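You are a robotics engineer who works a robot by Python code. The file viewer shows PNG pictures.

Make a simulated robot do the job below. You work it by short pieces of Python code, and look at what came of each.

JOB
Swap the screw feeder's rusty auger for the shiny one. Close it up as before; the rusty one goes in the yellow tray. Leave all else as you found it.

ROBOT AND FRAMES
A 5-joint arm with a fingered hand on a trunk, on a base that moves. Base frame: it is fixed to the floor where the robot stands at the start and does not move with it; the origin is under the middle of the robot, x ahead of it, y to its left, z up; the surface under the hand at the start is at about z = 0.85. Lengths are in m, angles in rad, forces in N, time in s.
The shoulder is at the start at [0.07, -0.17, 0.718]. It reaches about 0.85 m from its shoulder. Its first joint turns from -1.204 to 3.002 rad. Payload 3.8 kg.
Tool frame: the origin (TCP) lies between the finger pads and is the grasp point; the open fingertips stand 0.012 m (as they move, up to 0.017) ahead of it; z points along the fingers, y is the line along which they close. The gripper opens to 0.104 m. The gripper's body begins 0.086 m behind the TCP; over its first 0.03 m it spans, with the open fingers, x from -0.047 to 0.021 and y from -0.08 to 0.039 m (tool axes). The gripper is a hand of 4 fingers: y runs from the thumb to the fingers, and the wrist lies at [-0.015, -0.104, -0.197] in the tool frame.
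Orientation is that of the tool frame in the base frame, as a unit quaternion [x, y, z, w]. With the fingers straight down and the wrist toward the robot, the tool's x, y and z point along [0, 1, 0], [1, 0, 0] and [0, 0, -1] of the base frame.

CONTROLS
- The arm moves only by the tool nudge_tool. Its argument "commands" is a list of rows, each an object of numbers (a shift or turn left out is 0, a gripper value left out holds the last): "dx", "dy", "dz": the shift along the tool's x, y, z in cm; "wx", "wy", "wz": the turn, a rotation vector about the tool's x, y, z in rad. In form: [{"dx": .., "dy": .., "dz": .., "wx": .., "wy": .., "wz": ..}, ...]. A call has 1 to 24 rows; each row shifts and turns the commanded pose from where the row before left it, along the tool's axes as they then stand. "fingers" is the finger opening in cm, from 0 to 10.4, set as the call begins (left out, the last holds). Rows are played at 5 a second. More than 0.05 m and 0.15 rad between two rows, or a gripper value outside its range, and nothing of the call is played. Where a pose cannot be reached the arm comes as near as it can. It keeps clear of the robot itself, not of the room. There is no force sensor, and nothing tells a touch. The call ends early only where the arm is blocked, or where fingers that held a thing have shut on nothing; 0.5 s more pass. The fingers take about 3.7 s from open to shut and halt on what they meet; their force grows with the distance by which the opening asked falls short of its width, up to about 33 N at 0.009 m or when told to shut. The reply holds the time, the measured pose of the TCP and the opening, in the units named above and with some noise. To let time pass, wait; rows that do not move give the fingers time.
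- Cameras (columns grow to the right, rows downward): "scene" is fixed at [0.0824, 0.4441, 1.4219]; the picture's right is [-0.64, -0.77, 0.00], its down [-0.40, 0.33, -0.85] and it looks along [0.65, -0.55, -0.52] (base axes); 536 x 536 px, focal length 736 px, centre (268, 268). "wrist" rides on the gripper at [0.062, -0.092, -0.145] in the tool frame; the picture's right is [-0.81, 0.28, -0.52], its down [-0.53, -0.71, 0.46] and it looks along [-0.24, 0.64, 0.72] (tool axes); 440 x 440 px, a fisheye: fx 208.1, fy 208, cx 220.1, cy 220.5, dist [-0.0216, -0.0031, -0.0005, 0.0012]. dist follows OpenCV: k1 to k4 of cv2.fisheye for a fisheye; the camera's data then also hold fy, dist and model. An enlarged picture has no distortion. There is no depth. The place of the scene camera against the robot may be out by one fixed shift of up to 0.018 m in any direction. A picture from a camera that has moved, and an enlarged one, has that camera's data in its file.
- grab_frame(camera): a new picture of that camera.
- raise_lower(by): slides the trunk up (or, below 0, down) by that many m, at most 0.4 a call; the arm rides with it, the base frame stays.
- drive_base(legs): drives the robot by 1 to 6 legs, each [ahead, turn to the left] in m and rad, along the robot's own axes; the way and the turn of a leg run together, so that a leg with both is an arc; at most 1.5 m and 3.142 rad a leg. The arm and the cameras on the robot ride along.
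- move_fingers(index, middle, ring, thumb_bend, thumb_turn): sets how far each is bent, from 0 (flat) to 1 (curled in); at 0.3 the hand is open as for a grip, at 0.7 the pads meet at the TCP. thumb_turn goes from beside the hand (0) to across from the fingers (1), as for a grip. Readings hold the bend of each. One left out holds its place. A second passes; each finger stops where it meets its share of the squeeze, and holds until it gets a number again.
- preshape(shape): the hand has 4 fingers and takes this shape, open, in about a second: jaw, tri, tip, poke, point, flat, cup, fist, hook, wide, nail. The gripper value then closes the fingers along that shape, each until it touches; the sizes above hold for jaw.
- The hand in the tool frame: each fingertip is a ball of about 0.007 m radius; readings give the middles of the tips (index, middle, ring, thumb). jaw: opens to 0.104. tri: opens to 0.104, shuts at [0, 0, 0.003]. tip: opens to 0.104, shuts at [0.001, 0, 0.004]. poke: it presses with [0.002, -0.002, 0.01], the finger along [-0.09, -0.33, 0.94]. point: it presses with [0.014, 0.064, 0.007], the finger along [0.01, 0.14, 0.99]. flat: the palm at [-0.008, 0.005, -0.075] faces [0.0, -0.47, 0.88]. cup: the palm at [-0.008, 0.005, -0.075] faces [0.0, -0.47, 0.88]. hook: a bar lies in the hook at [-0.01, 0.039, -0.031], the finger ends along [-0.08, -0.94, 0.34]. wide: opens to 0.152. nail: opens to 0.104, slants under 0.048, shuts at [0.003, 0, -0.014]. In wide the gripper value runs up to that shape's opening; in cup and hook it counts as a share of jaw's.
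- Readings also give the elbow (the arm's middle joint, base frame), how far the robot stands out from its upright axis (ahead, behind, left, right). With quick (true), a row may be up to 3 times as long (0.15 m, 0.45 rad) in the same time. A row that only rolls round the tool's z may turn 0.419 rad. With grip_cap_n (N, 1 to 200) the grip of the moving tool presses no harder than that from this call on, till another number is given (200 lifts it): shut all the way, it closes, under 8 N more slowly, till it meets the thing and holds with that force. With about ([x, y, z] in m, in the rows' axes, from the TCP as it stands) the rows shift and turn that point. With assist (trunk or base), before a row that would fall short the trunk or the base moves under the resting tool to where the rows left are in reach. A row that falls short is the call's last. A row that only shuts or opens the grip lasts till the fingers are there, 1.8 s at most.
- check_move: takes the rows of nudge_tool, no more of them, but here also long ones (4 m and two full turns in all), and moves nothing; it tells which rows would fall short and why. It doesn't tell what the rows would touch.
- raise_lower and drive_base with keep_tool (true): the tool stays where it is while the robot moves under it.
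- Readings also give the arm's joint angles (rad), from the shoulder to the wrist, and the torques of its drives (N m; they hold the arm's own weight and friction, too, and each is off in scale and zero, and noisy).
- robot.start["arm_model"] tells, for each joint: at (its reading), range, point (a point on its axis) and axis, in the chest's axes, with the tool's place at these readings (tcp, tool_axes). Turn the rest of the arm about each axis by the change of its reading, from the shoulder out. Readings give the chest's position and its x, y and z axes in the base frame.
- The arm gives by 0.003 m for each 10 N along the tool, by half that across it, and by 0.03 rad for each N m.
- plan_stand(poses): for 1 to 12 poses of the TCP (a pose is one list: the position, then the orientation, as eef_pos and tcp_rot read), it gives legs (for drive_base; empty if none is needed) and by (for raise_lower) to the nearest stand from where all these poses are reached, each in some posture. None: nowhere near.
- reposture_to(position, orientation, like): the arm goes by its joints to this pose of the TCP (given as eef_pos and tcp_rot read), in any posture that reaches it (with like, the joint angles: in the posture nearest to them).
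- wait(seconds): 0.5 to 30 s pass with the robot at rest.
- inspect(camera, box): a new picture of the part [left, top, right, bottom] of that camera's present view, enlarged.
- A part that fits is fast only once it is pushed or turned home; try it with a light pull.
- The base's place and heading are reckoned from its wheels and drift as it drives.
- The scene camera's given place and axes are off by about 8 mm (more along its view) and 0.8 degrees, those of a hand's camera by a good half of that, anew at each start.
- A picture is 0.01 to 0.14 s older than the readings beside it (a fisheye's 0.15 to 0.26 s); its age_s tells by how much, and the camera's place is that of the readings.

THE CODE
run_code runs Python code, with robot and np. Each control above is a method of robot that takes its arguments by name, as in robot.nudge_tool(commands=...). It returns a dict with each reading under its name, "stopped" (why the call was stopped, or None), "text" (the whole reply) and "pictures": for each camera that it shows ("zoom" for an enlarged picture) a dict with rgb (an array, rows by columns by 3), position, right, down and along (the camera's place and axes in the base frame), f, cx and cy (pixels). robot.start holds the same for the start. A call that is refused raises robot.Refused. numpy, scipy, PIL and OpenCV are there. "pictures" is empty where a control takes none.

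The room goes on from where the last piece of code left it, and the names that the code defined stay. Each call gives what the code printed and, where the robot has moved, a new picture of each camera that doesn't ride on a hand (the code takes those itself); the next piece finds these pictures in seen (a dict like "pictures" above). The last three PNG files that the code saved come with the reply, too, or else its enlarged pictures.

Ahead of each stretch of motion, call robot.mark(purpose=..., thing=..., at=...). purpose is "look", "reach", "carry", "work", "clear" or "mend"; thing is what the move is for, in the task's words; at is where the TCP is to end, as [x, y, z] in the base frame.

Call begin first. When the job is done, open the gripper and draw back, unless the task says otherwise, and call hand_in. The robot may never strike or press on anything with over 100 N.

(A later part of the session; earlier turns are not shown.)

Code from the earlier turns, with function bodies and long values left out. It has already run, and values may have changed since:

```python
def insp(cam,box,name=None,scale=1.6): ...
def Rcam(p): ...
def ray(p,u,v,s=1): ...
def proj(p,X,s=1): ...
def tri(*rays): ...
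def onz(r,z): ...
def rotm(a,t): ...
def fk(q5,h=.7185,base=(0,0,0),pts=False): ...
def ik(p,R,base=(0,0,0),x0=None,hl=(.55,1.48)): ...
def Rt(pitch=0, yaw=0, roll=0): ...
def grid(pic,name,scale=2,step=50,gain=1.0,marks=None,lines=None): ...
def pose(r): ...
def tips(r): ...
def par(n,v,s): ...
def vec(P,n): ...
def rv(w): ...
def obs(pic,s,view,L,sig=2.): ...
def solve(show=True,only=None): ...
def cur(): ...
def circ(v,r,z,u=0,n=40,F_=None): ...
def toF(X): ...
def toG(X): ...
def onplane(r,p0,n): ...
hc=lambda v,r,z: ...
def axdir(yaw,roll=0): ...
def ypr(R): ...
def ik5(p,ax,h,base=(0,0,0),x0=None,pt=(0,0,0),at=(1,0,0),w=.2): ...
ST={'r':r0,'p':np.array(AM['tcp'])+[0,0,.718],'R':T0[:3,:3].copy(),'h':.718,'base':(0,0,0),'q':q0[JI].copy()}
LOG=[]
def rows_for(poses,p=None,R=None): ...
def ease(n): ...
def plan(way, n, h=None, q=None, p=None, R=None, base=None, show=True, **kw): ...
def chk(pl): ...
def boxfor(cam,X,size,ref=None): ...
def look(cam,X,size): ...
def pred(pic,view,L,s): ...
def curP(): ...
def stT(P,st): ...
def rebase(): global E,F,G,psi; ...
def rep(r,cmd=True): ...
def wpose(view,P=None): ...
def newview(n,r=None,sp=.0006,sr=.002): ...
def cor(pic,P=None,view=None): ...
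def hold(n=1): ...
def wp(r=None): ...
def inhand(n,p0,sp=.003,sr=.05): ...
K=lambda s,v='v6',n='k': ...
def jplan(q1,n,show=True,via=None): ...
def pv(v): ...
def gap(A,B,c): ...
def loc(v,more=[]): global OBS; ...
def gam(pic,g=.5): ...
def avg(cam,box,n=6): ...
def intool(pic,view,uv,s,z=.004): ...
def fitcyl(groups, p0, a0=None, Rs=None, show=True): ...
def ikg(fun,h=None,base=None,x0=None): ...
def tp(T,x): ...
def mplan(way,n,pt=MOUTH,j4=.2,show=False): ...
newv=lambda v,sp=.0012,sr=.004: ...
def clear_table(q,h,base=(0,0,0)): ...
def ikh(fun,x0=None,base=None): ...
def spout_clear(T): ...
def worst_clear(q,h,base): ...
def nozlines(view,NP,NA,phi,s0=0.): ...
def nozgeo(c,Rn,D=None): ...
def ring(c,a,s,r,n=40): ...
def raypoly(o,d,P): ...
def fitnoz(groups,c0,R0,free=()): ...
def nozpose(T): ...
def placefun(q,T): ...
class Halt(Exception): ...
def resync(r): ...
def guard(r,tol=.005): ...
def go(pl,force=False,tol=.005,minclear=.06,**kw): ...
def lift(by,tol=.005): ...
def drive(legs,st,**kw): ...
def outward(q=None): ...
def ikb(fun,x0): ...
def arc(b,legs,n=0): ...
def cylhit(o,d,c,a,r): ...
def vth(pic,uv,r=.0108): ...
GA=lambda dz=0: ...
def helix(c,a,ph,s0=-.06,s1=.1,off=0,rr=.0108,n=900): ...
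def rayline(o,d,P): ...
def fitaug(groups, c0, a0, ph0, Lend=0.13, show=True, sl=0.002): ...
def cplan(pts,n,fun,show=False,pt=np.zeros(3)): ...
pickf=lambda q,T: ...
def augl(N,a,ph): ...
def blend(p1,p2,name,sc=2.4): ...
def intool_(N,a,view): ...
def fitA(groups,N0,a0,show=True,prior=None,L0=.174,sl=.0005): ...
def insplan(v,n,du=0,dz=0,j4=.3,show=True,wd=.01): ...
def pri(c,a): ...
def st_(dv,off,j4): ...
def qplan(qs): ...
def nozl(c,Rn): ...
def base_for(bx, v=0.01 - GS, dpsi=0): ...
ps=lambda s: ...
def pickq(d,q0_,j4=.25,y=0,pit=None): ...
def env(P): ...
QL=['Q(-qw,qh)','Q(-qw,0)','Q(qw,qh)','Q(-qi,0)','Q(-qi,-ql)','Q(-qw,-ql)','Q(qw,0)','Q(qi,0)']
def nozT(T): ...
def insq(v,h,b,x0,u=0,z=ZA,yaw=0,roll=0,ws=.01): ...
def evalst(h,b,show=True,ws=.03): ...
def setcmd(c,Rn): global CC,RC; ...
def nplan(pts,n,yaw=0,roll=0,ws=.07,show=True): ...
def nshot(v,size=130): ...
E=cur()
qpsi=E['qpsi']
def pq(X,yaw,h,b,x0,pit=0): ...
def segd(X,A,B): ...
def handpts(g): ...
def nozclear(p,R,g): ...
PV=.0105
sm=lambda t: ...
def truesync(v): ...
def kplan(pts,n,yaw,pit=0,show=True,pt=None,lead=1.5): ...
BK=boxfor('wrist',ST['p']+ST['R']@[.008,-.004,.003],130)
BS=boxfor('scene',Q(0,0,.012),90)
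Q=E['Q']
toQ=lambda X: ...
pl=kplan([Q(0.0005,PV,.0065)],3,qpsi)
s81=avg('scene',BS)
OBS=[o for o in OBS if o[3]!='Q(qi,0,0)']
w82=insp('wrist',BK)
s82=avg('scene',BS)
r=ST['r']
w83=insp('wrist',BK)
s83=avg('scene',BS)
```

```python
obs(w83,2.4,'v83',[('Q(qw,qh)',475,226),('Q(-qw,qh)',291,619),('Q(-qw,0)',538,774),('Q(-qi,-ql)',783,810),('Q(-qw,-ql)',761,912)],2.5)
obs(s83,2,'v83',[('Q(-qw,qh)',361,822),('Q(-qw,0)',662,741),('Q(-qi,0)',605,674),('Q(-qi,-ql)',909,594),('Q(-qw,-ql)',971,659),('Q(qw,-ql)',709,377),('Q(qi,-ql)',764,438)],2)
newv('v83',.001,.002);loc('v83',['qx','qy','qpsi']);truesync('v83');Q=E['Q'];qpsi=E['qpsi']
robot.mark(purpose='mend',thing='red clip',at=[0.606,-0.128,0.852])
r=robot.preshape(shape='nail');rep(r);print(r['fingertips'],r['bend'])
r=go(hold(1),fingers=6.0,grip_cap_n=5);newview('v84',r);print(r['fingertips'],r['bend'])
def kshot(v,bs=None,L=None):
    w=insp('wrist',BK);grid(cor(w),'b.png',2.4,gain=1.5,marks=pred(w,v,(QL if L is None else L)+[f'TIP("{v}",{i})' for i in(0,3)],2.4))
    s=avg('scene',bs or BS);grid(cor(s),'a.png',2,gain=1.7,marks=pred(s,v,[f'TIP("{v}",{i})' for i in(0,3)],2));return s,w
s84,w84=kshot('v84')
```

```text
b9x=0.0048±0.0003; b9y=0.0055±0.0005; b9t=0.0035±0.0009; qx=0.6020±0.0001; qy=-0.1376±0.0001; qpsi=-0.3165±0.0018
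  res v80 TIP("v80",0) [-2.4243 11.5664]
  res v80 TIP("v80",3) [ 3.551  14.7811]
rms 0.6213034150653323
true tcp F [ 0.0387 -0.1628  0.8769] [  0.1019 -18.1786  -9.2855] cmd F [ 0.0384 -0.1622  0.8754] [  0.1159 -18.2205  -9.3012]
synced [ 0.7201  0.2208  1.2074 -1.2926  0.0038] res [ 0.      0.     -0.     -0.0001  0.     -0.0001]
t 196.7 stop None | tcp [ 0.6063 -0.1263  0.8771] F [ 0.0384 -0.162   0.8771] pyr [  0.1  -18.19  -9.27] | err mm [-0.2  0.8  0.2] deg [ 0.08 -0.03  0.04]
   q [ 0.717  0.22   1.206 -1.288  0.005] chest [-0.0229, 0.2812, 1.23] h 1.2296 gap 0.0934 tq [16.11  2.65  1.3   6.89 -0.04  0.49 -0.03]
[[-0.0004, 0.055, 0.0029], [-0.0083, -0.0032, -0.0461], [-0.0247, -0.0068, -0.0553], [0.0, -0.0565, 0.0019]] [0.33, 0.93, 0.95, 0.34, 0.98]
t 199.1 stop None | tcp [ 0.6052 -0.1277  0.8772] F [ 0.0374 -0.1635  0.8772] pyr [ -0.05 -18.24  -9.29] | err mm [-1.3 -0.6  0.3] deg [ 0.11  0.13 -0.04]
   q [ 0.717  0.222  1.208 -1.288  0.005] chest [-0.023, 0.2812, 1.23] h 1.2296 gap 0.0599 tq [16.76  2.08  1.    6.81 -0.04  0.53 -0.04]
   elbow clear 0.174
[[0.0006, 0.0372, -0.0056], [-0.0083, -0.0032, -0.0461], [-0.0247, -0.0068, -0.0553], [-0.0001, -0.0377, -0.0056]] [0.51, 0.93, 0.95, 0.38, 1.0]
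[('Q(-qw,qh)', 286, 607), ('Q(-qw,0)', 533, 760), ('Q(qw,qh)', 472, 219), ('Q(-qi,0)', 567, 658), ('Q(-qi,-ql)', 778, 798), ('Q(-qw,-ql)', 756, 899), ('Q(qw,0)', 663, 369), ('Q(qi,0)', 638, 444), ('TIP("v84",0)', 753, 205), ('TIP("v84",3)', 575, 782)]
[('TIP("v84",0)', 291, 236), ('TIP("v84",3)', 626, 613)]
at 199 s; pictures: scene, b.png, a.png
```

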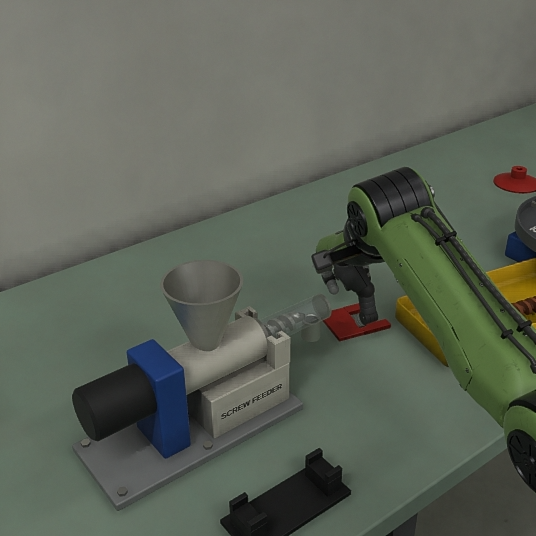

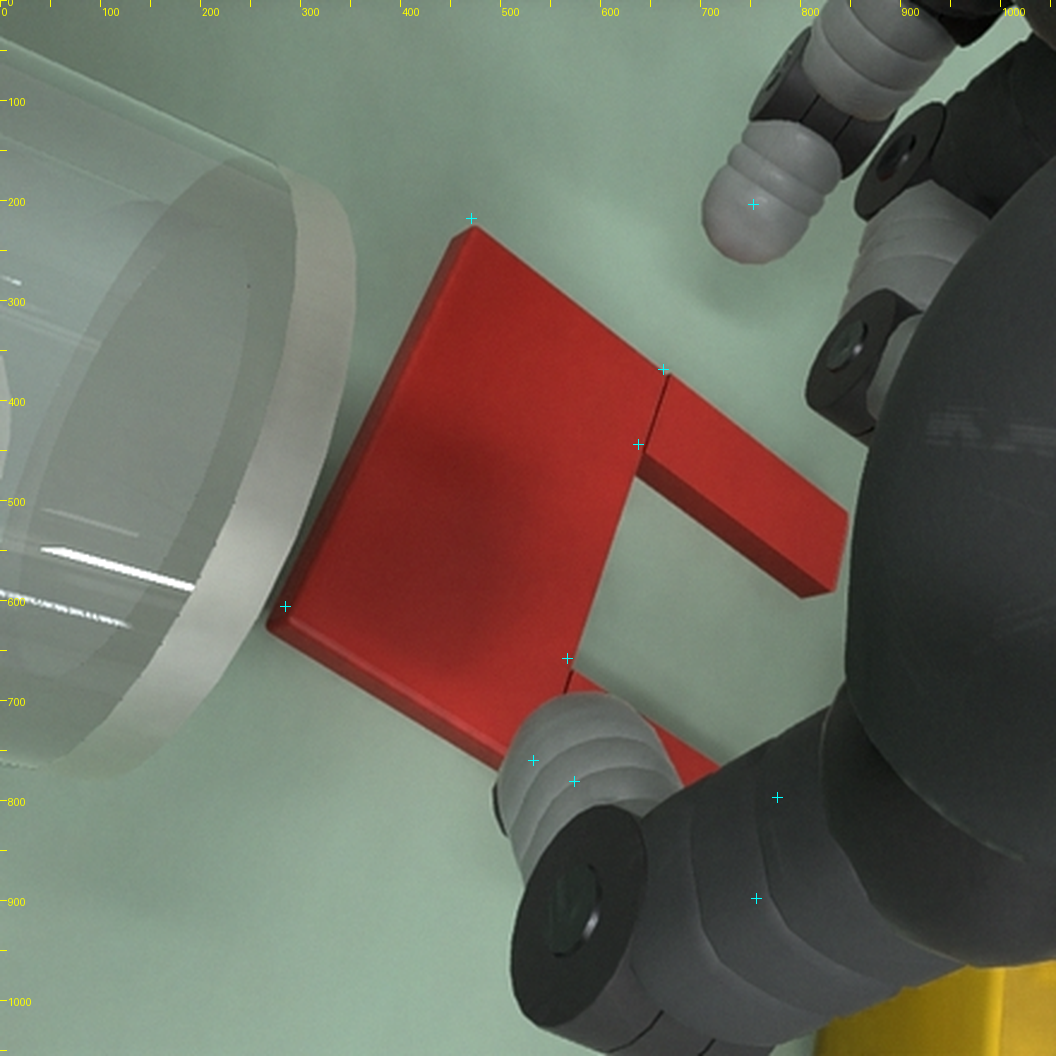

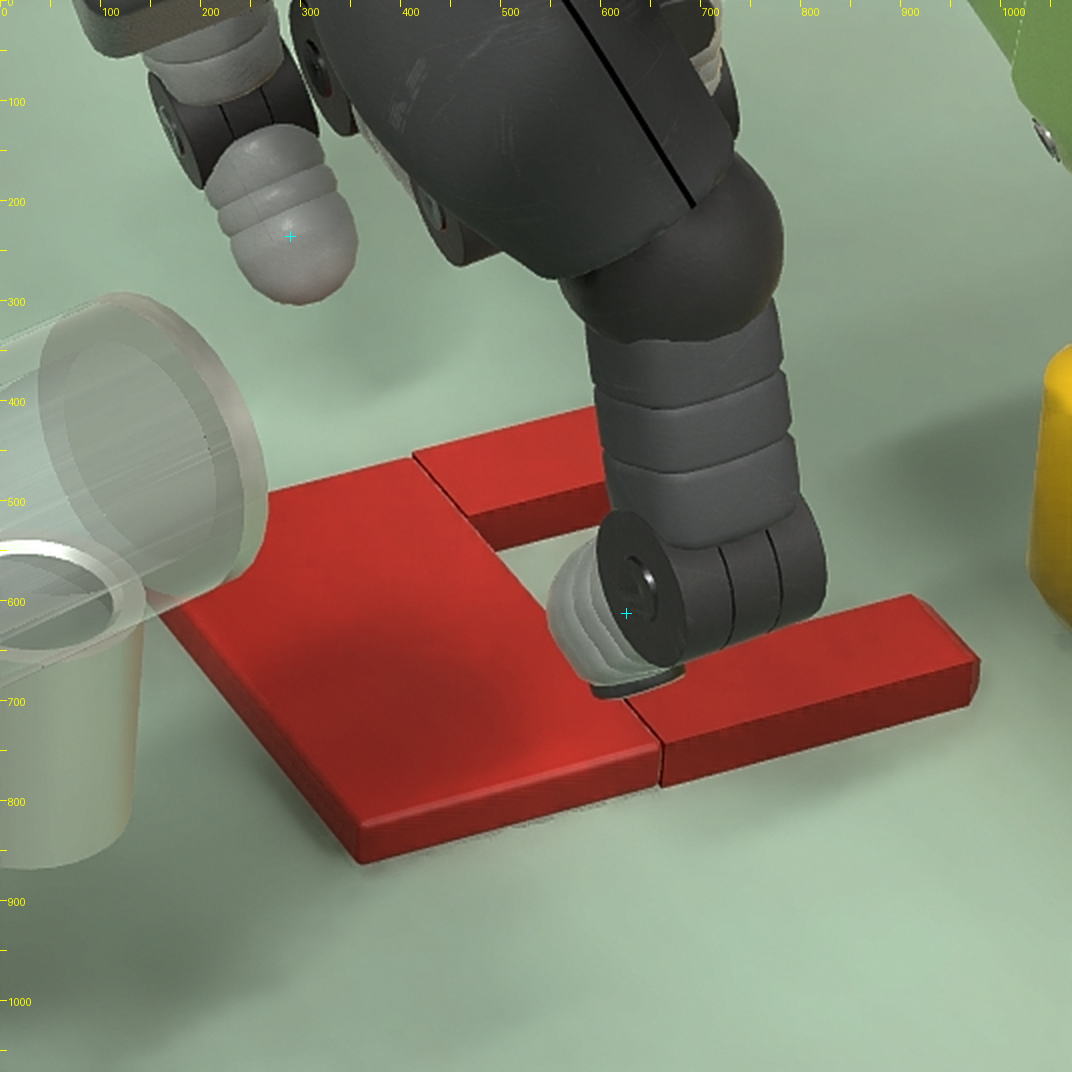

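```python
PC=np.array([.0003,-.0005,-.0066])
pl=kplan([Q(0,PV,.0081)],5,qpsi);r=go(pl,fingers=5.7);newview('v85',r);print(r['fingertips'],r['bend'])
s85,w85=kshot('v85');blend(s83,s85,'c.png',2)
```

```text
[ 0.6064 -0.1274  0.8731] [  0.1 -18.2  -9.4] [ 0.7167  0.2207  1.2002 -1.2824  0.0041] 0.173
  [ 0.6061 -0.1278  0.8675] [  0.  -18.2  -9.4] [ 0.7118  0.2204  1.1892 -1.2673  0.0047] 0.171
  [ 0.6058 -0.1283  0.8614] [  0.  -18.1  -9.4] [ 0.7068  0.2201  1.1766 -1.2503  0.0052] 0.169
  [ 0.6055 -0.1288  0.8558] [  0.  -18.1  -9.4] [ 0.7022  0.2199  1.1651 -1.2344  0.0062] 0.167
  [ 0.6053 -0.1291  0.8521] [  0.  -18.1  -9.4] [ 0.6991  0.2197  1.1571 -1.2235  0.007 ] 0.165
t 200.6 stop None | tcp [ 0.6052 -0.1288  0.8511] F [ 0.0374 -0.1646  0.8511] pyr [  0.11 -18.25  -9.26] | err mm [-0.2  0.2 -1. ] deg [ 0.07 -0.13 -0.1 ]
   q [ 0.696  0.22   1.157 -1.216  0.01 ] chest [-0.023, 0.2813, 1.23] h 1.2296 gap 0.057 tq [16.67  2.77  0.64  6.81 -0.11  0.51 -0.02]
   elbow clear 0.164
[[0.0001, 0.0362, -0.0063], [-0.0083, -0.0032, -0.0461], [-0.0247, -0.0068, -0.0553], [0.0003, -0.0362, -0.0078]] [0.53, 0.93, 0.95, 0.38, 1.0]
[('Q(-qw,qh)', 409, 556), ('Q(-qw,0)', 676, 732), ('Q(qw,qh)', 587, 138), ('Q(-qi,0)', 706, 620), ('Q(-qi,-ql)', 929, 778), ('Q(-qw,-ql)', 912, 888), ('Q(qw,0)', 790, 309), ('Q(qi,0)', 768, 389), ('TIP("v85",0)', 758, 210), ('TIP("v85",3)', 587, 761)]
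[('TIP("v85",0)', 297, 425), ('TIP("v85",3)', 608, 790)]
at 201 s; pictures: scene, b.png, a.png, c.png
```

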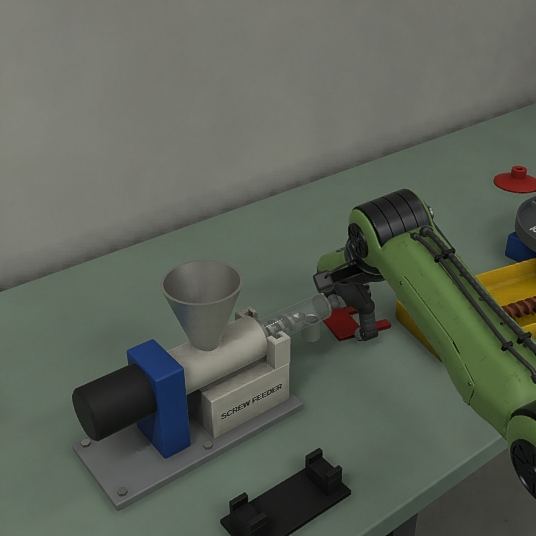

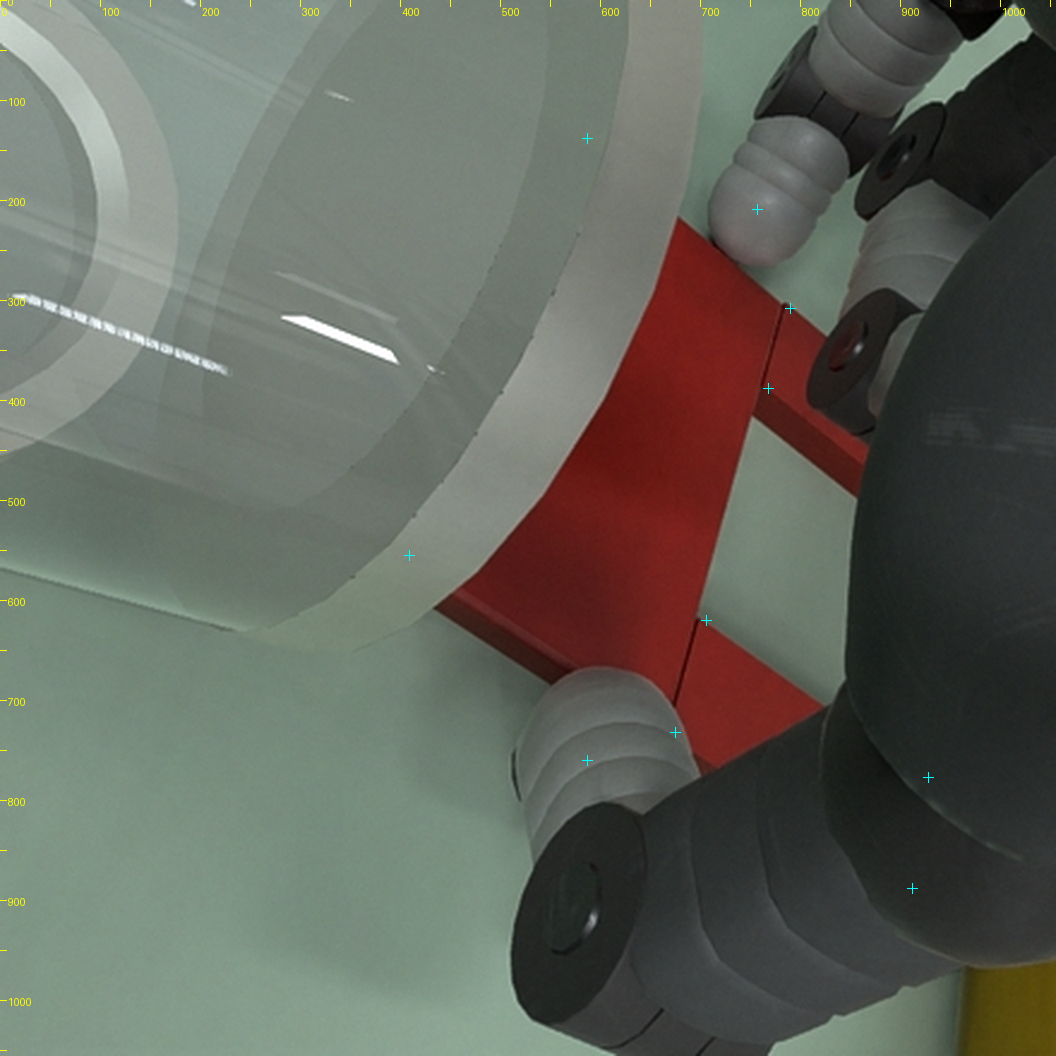

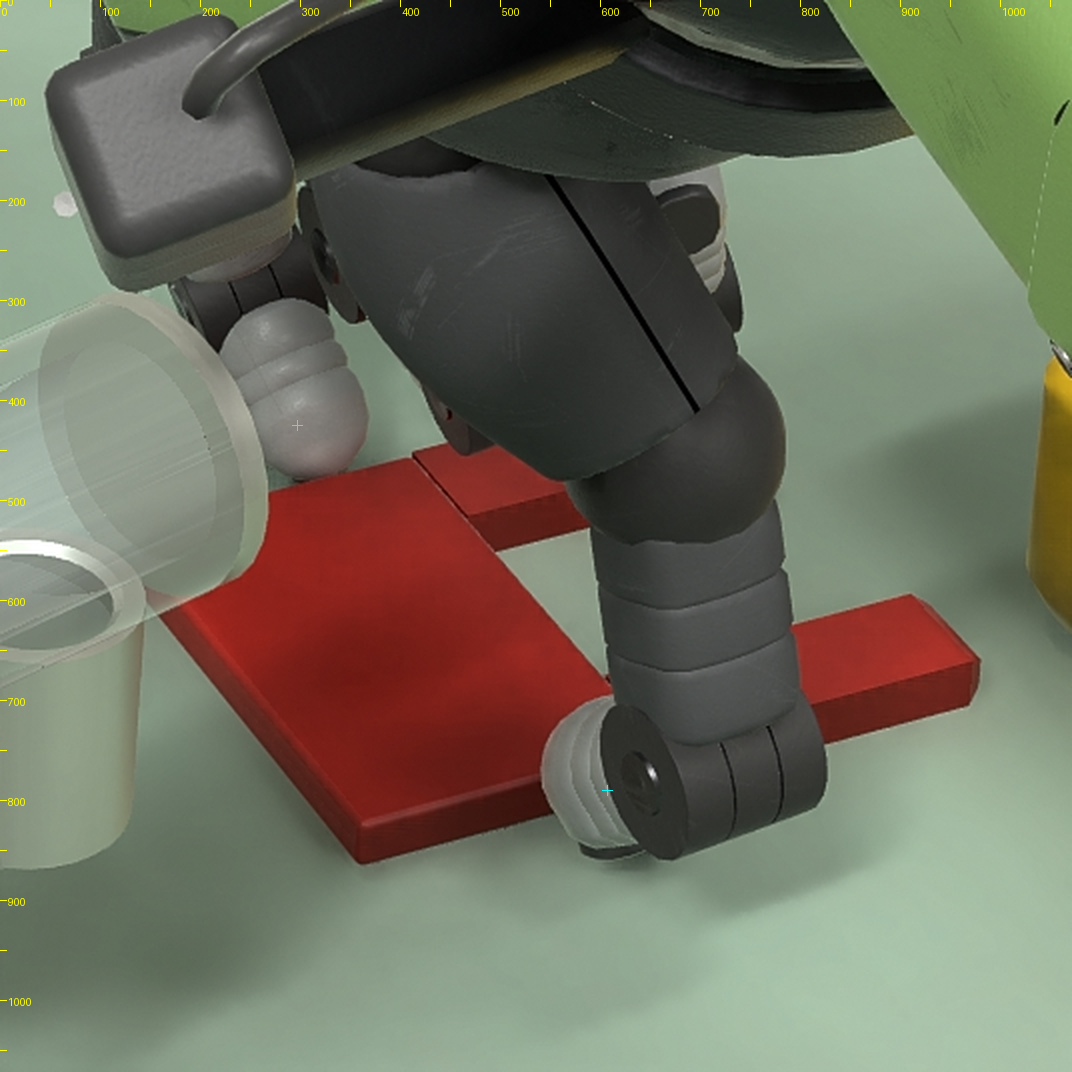

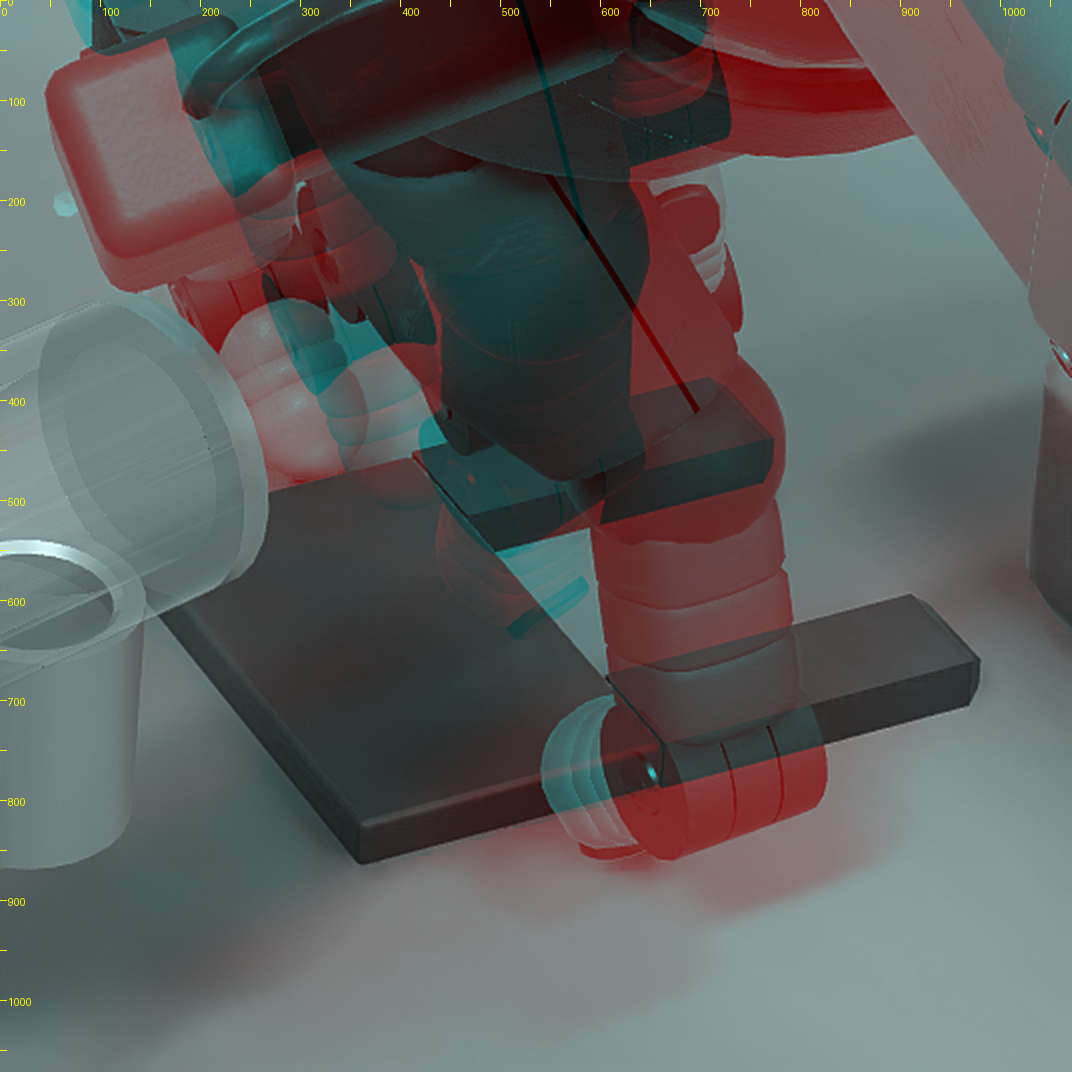

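```python
pl=kplan([Q(0,PV,.0056)],2,qpsi);r=go(pl);newview('v86',r);print(r['fingertips'],r['bend'])
s86,w86=kshot('v86');blend(s85,s86,'c.png',2)
```

```text
[ 0.6053 -0.1291  0.8508] [  0.  -18.1  -9.4] [ 0.6983  0.2195  1.1543 -1.2198  0.0073] 0.164
  [ 0.6053 -0.129   0.8496] [  0.  -18.1  -9.3] [ 0.6974  0.2193  1.1514 -1.2161  0.0077] 0.164
t 201.0 stop None | tcp [ 0.6052 -0.1288  0.8506] F [ 0.0374 -0.1646  0.8506] pyr [  0.29 -18.2   -9.41] | err mm [-0.2  0.2  1. ] deg [-0.15 -0.25 -0.02]
   q [ 0.695  0.22   1.157 -1.213  0.01 ] chest [-0.0232, 0.2814, 1.23] h 1.2296 gap 0.057 tq [13.68  1.82  0.63  6.38 -0.06  0.18  0.03]
   elbow clear 0.164
[[0.0001, 0.0362, -0.0063], [-0.0083, -0.0032, -0.0461], [-0.0247, -0.0068, -0.0553], [0.0003, -0.0362, -0.0078]] [0.53, 0.93, 0.95, 0.38, 1.0]
[('Q(-qw,qh)', 413, 554), ('Q(-qw,0)', 679, 731), ('Q(qw,qh)', 590, 137), ('Q(-qi,0)', 709, 619), ('Q(-qi,-ql)', 931, 778), ('Q(-qw,-ql)', 915, 888), ('Q(qw,0)', 792, 308), ('Q(qi,0)', 771, 388), ('TIP("v86",0)', 758, 210), ('TIP("v86",3)', 587, 761)]
[('TIP("v86",0)', 296, 428), ('TIP("v86",3)', 608, 795)]
at 201 s; pictures: scene, b.png, a.png, c.png
```

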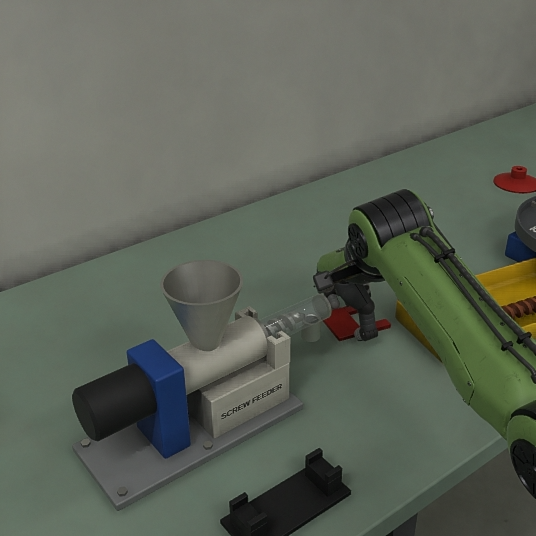

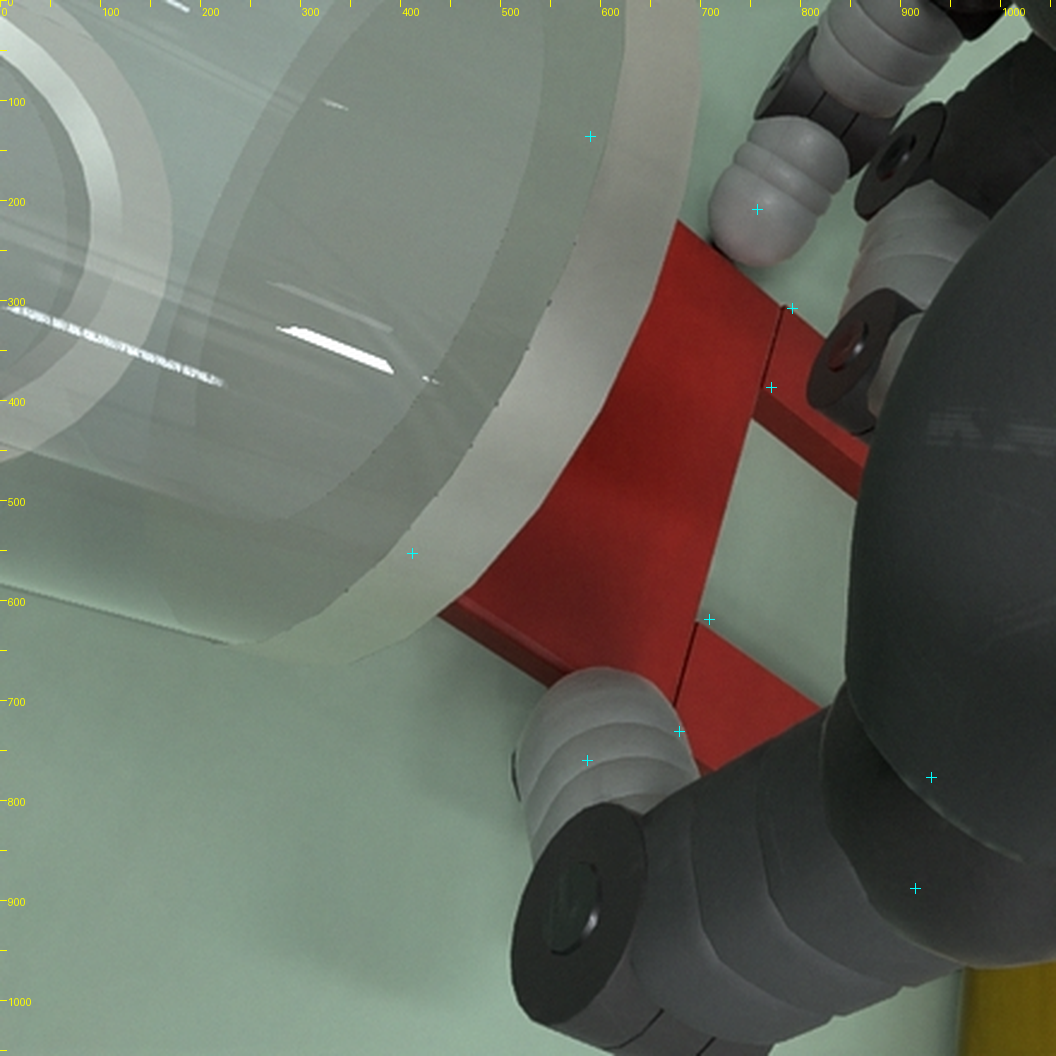

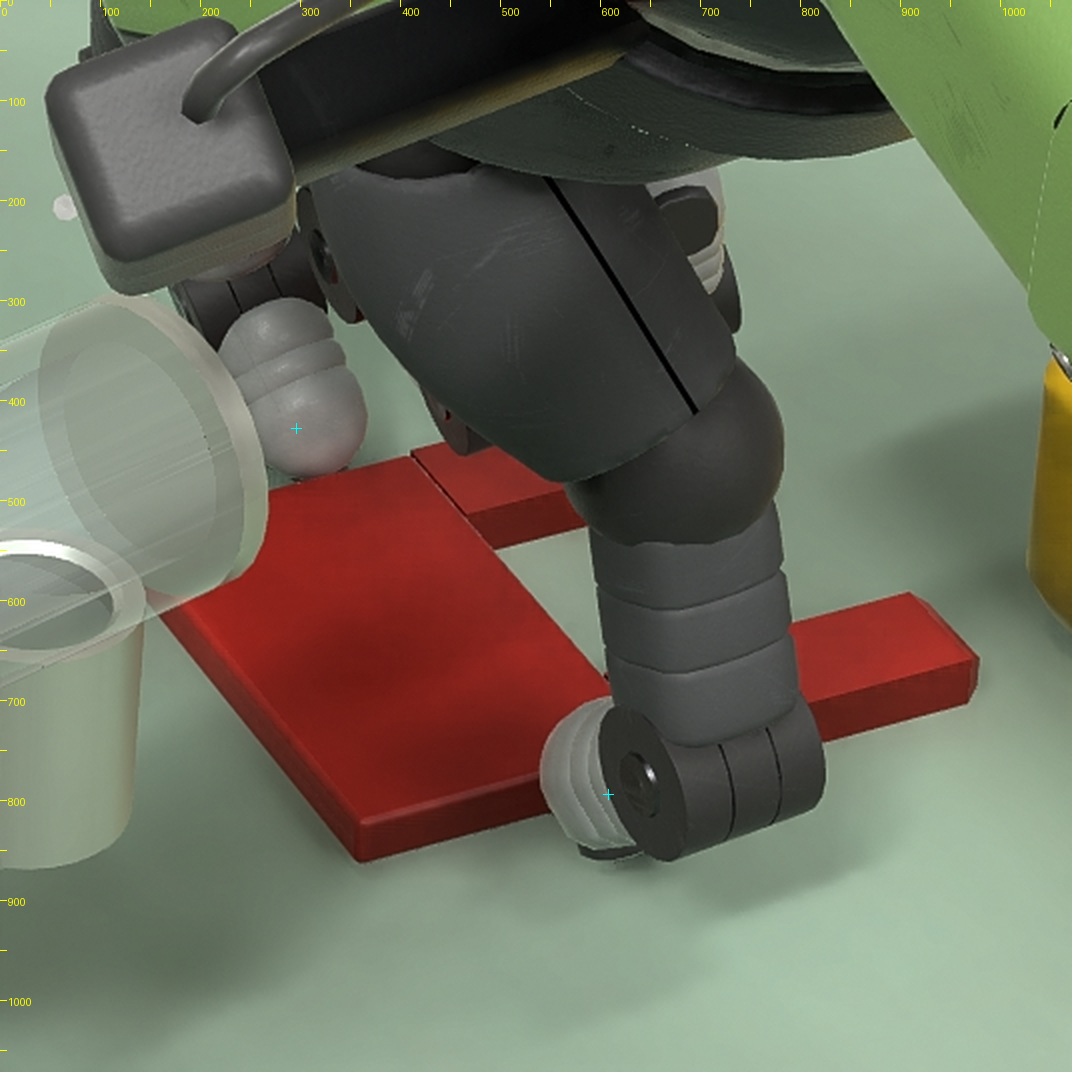

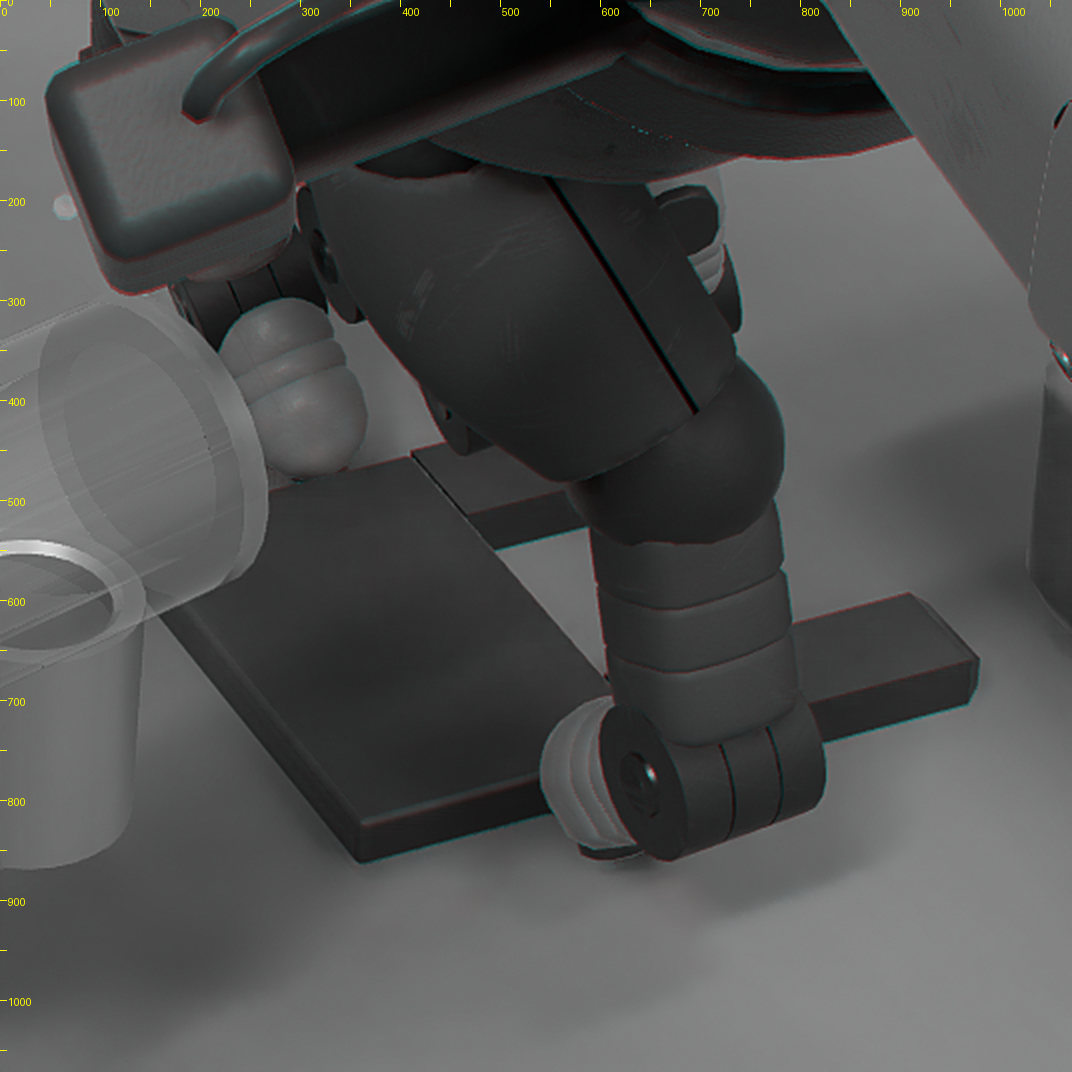

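```python
r=go(hold(1),fingers=0,grip_cap_n=5);newview('v87',r);print(r['fingertips'],r['bend'])
s87,w87=kshot('v87');blend(s86,s87,'c.png',2)
```

```text
t 202.1 stop None | tcp [ 0.6065 -0.1303  0.8516] F [ 0.0388 -0.166   0.8516] pyr [  0.18 -18.26  -9.17] | err mm [ 1.1 -1.3  2. ] deg [ 0.1  -0.22 -0.1 ]
   q [ 0.696  0.22   1.154 -1.213  0.01 ] chest [-0.0233, 0.2814, 1.2299] h 1.2296 gap 0.0531 tq [13.84  1.97  1.01  5.66 -0.06  0.24 -0.06]
   elbow clear 0.164
[[0.0008, 0.0317, -0.0098], [-0.0088, -0.0025, -0.0524], [-0.0248, -0.0067, -0.0599], [-0.0004, -0.0331, -0.0114]] [0.57, 0.96, 0.98, 0.38, 1.0]
[('Q(-qw,qh)', 391, 567), ('Q(-qw,0)', 662, 744), ('Q(qw,qh)', 574, 145), ('Q(-qi,0)', 693, 630), ('Q(-qi,-ql)', 918, 788), ('Q(-qw,-ql)', 901, 900), ('Q(qw,0)', 779, 316), ('Q(qi,0)', 757, 396), ('TIP("v87",0)', 761, 220), ('TIP("v87",3)', 622, 726)]
[('TIP("v87",0)', 308, 410), ('TIP("v87",3)', 598, 730)]
at 202 s; pictures: scene, b.png, a.png, c.png
```

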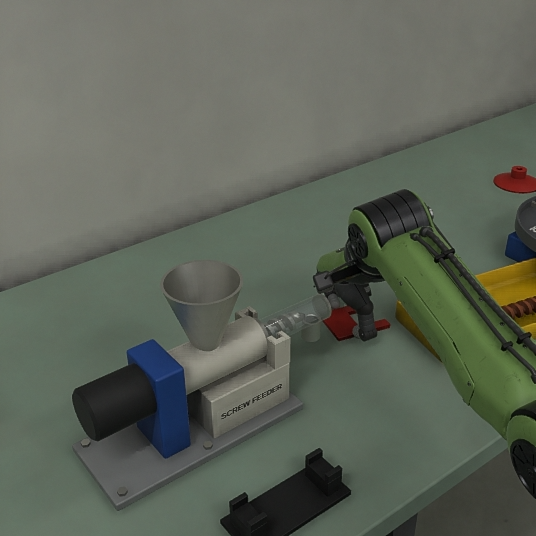

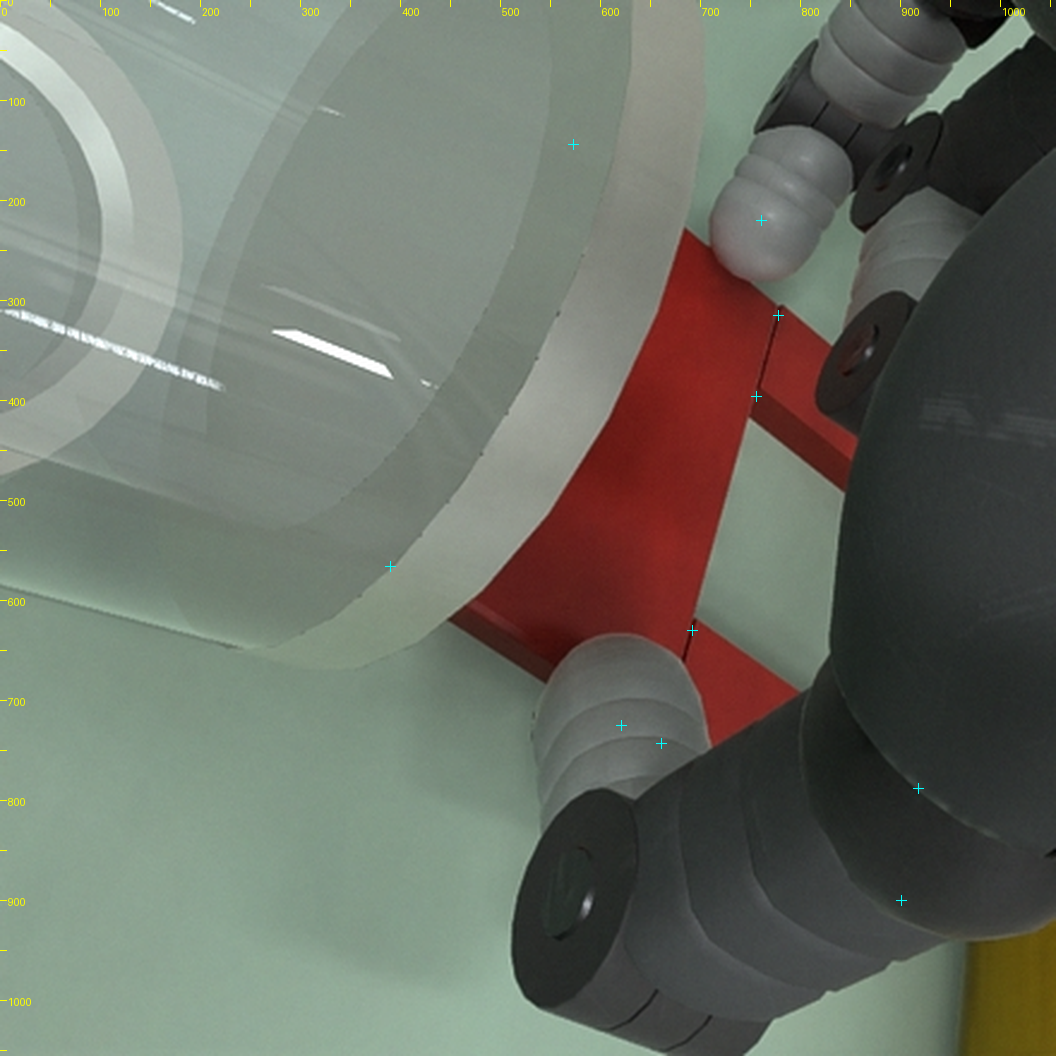

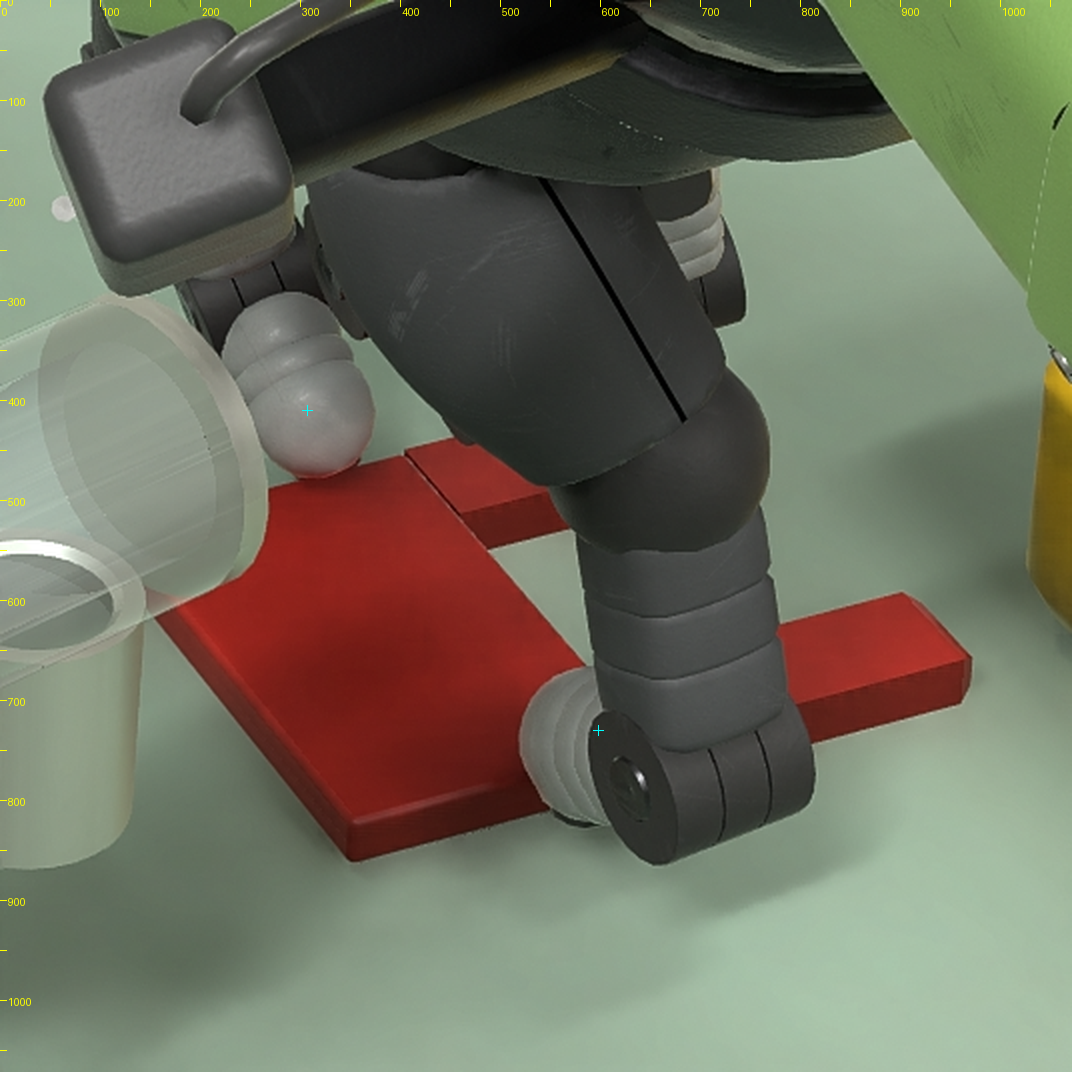

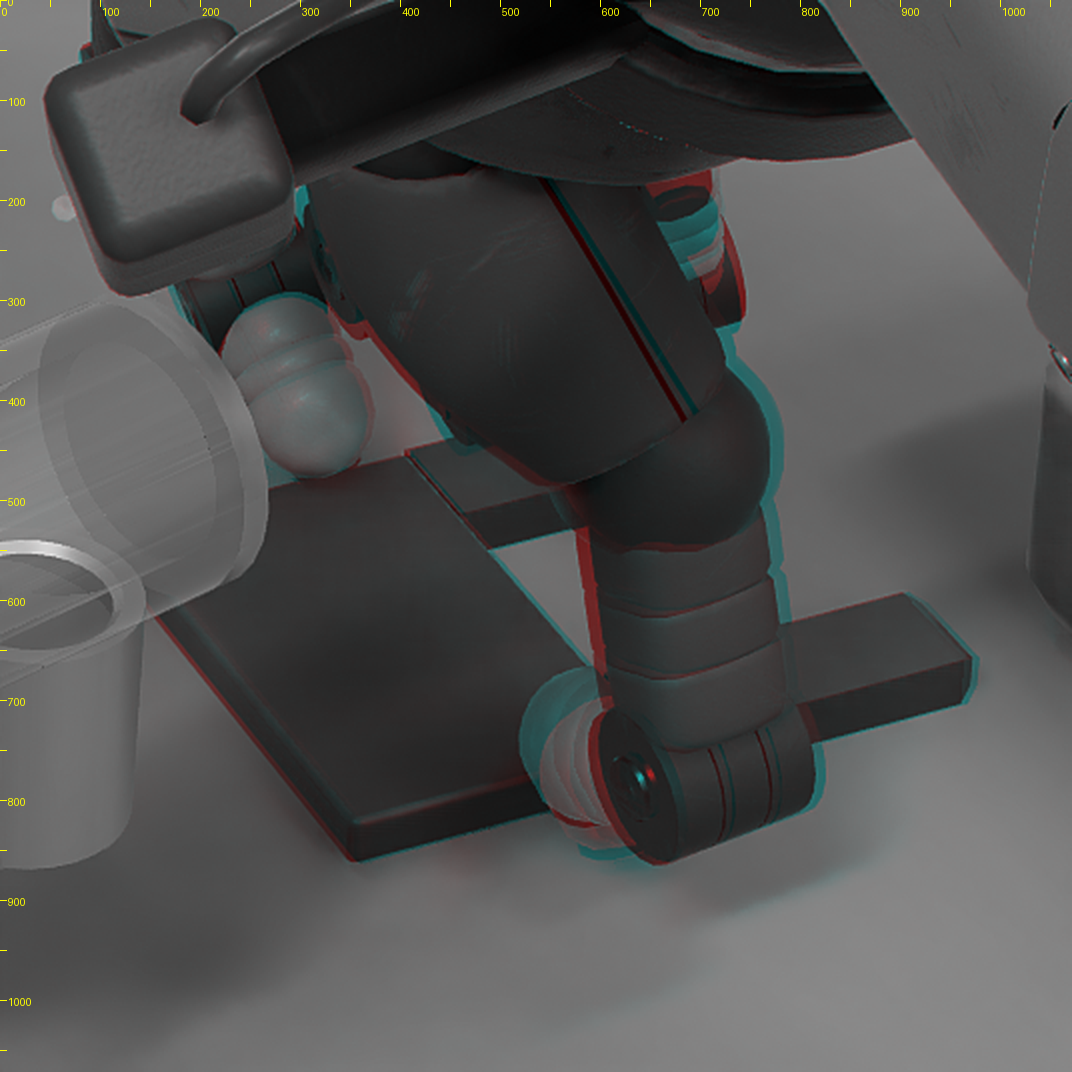

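```python
robot.mark(purpose='carry',thing='red clip',at=[0.571,-0.072,0.95])
pl=kplan([Q(0,PV,.020)],3,qpsi)
try: r=go(pl)
except Halt as e: print(e);r=ST['r']
newview('v88',r);print(r['fingertips'],r['bend'])
s88,w88=kshot('v88');blend(w87,w88,'c.png')
```

```text
[ 0.6053 -0.1291  0.8538] [  0.  -18.1  -9.4] [ 0.7004  0.22    1.1611 -1.2287  0.0065] 0.166
  [ 0.6053 -0.1291  0.8597] [ -0.  -18.1  -9.5] [ 0.7047  0.2211  1.174  -1.2458  0.0047] 0.168
  [ 0.6053 -0.1291  0.864 ] [ -0.  -18.1  -9.5] [ 0.7081  0.2218  1.183  -1.258   0.0034] 0.170
t 203.5 stop stopped in row 3: the held thing left the tool; the commanded pose is now the measured one | tcp [ 0.6054 -0.1309  0.8643] F [ 0.0377 -0.1667  0.8643] pyr [  0.14 -18.35  -9.43] | err mm [ 0.  -1.9  0.3] deg [ 0.03 -0.16 -0.2 ]
   q [ 0.705  0.223  1.182 -1.251  0.007] chest [-0.023, 0.2813, 1.23] h 1.2296 gap 0.0387 tq [15.78  2.23  1.14  7.2  -0.07  0.46  0.03]
   !! stopped in row 3: the held thing left the tool; the commanded pose is now the measured one
   elbow clear 0.169
stopped in row 3: the held thing left the tool; the commanded pose is now the measured one (state resynced)
[[0.0015, 0.0249, -0.0136], [-0.0095, -0.0038, -0.0464], [-0.0243, -0.0071, -0.0549], [0.0026, -0.0265, -0.0148]] [0.67, 0.93, 0.95, 0.42, 1.0]
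[('Q(-qw,qh)', 320, 580), ('Q(-qw,0)', 581, 745), ('Q(qw,qh)', 508, 175), ('Q(-qi,0)', 614, 638), ('Q(-qi,-ql)', 833, 787), ('Q(-qw,-ql)', 813, 893), ('Q(qw,0)', 708, 336), ('Q(qi,0)', 683, 414), ('TIP("v88",0)', 763, 244), ('TIP("v88",3)', 634, 639)]
[('TIP("v88",0)', 342, 326), ('TIP("v88",3)', 557, 586)]
at 205 s; pictures: scene, b.png, a.png, c.png
```

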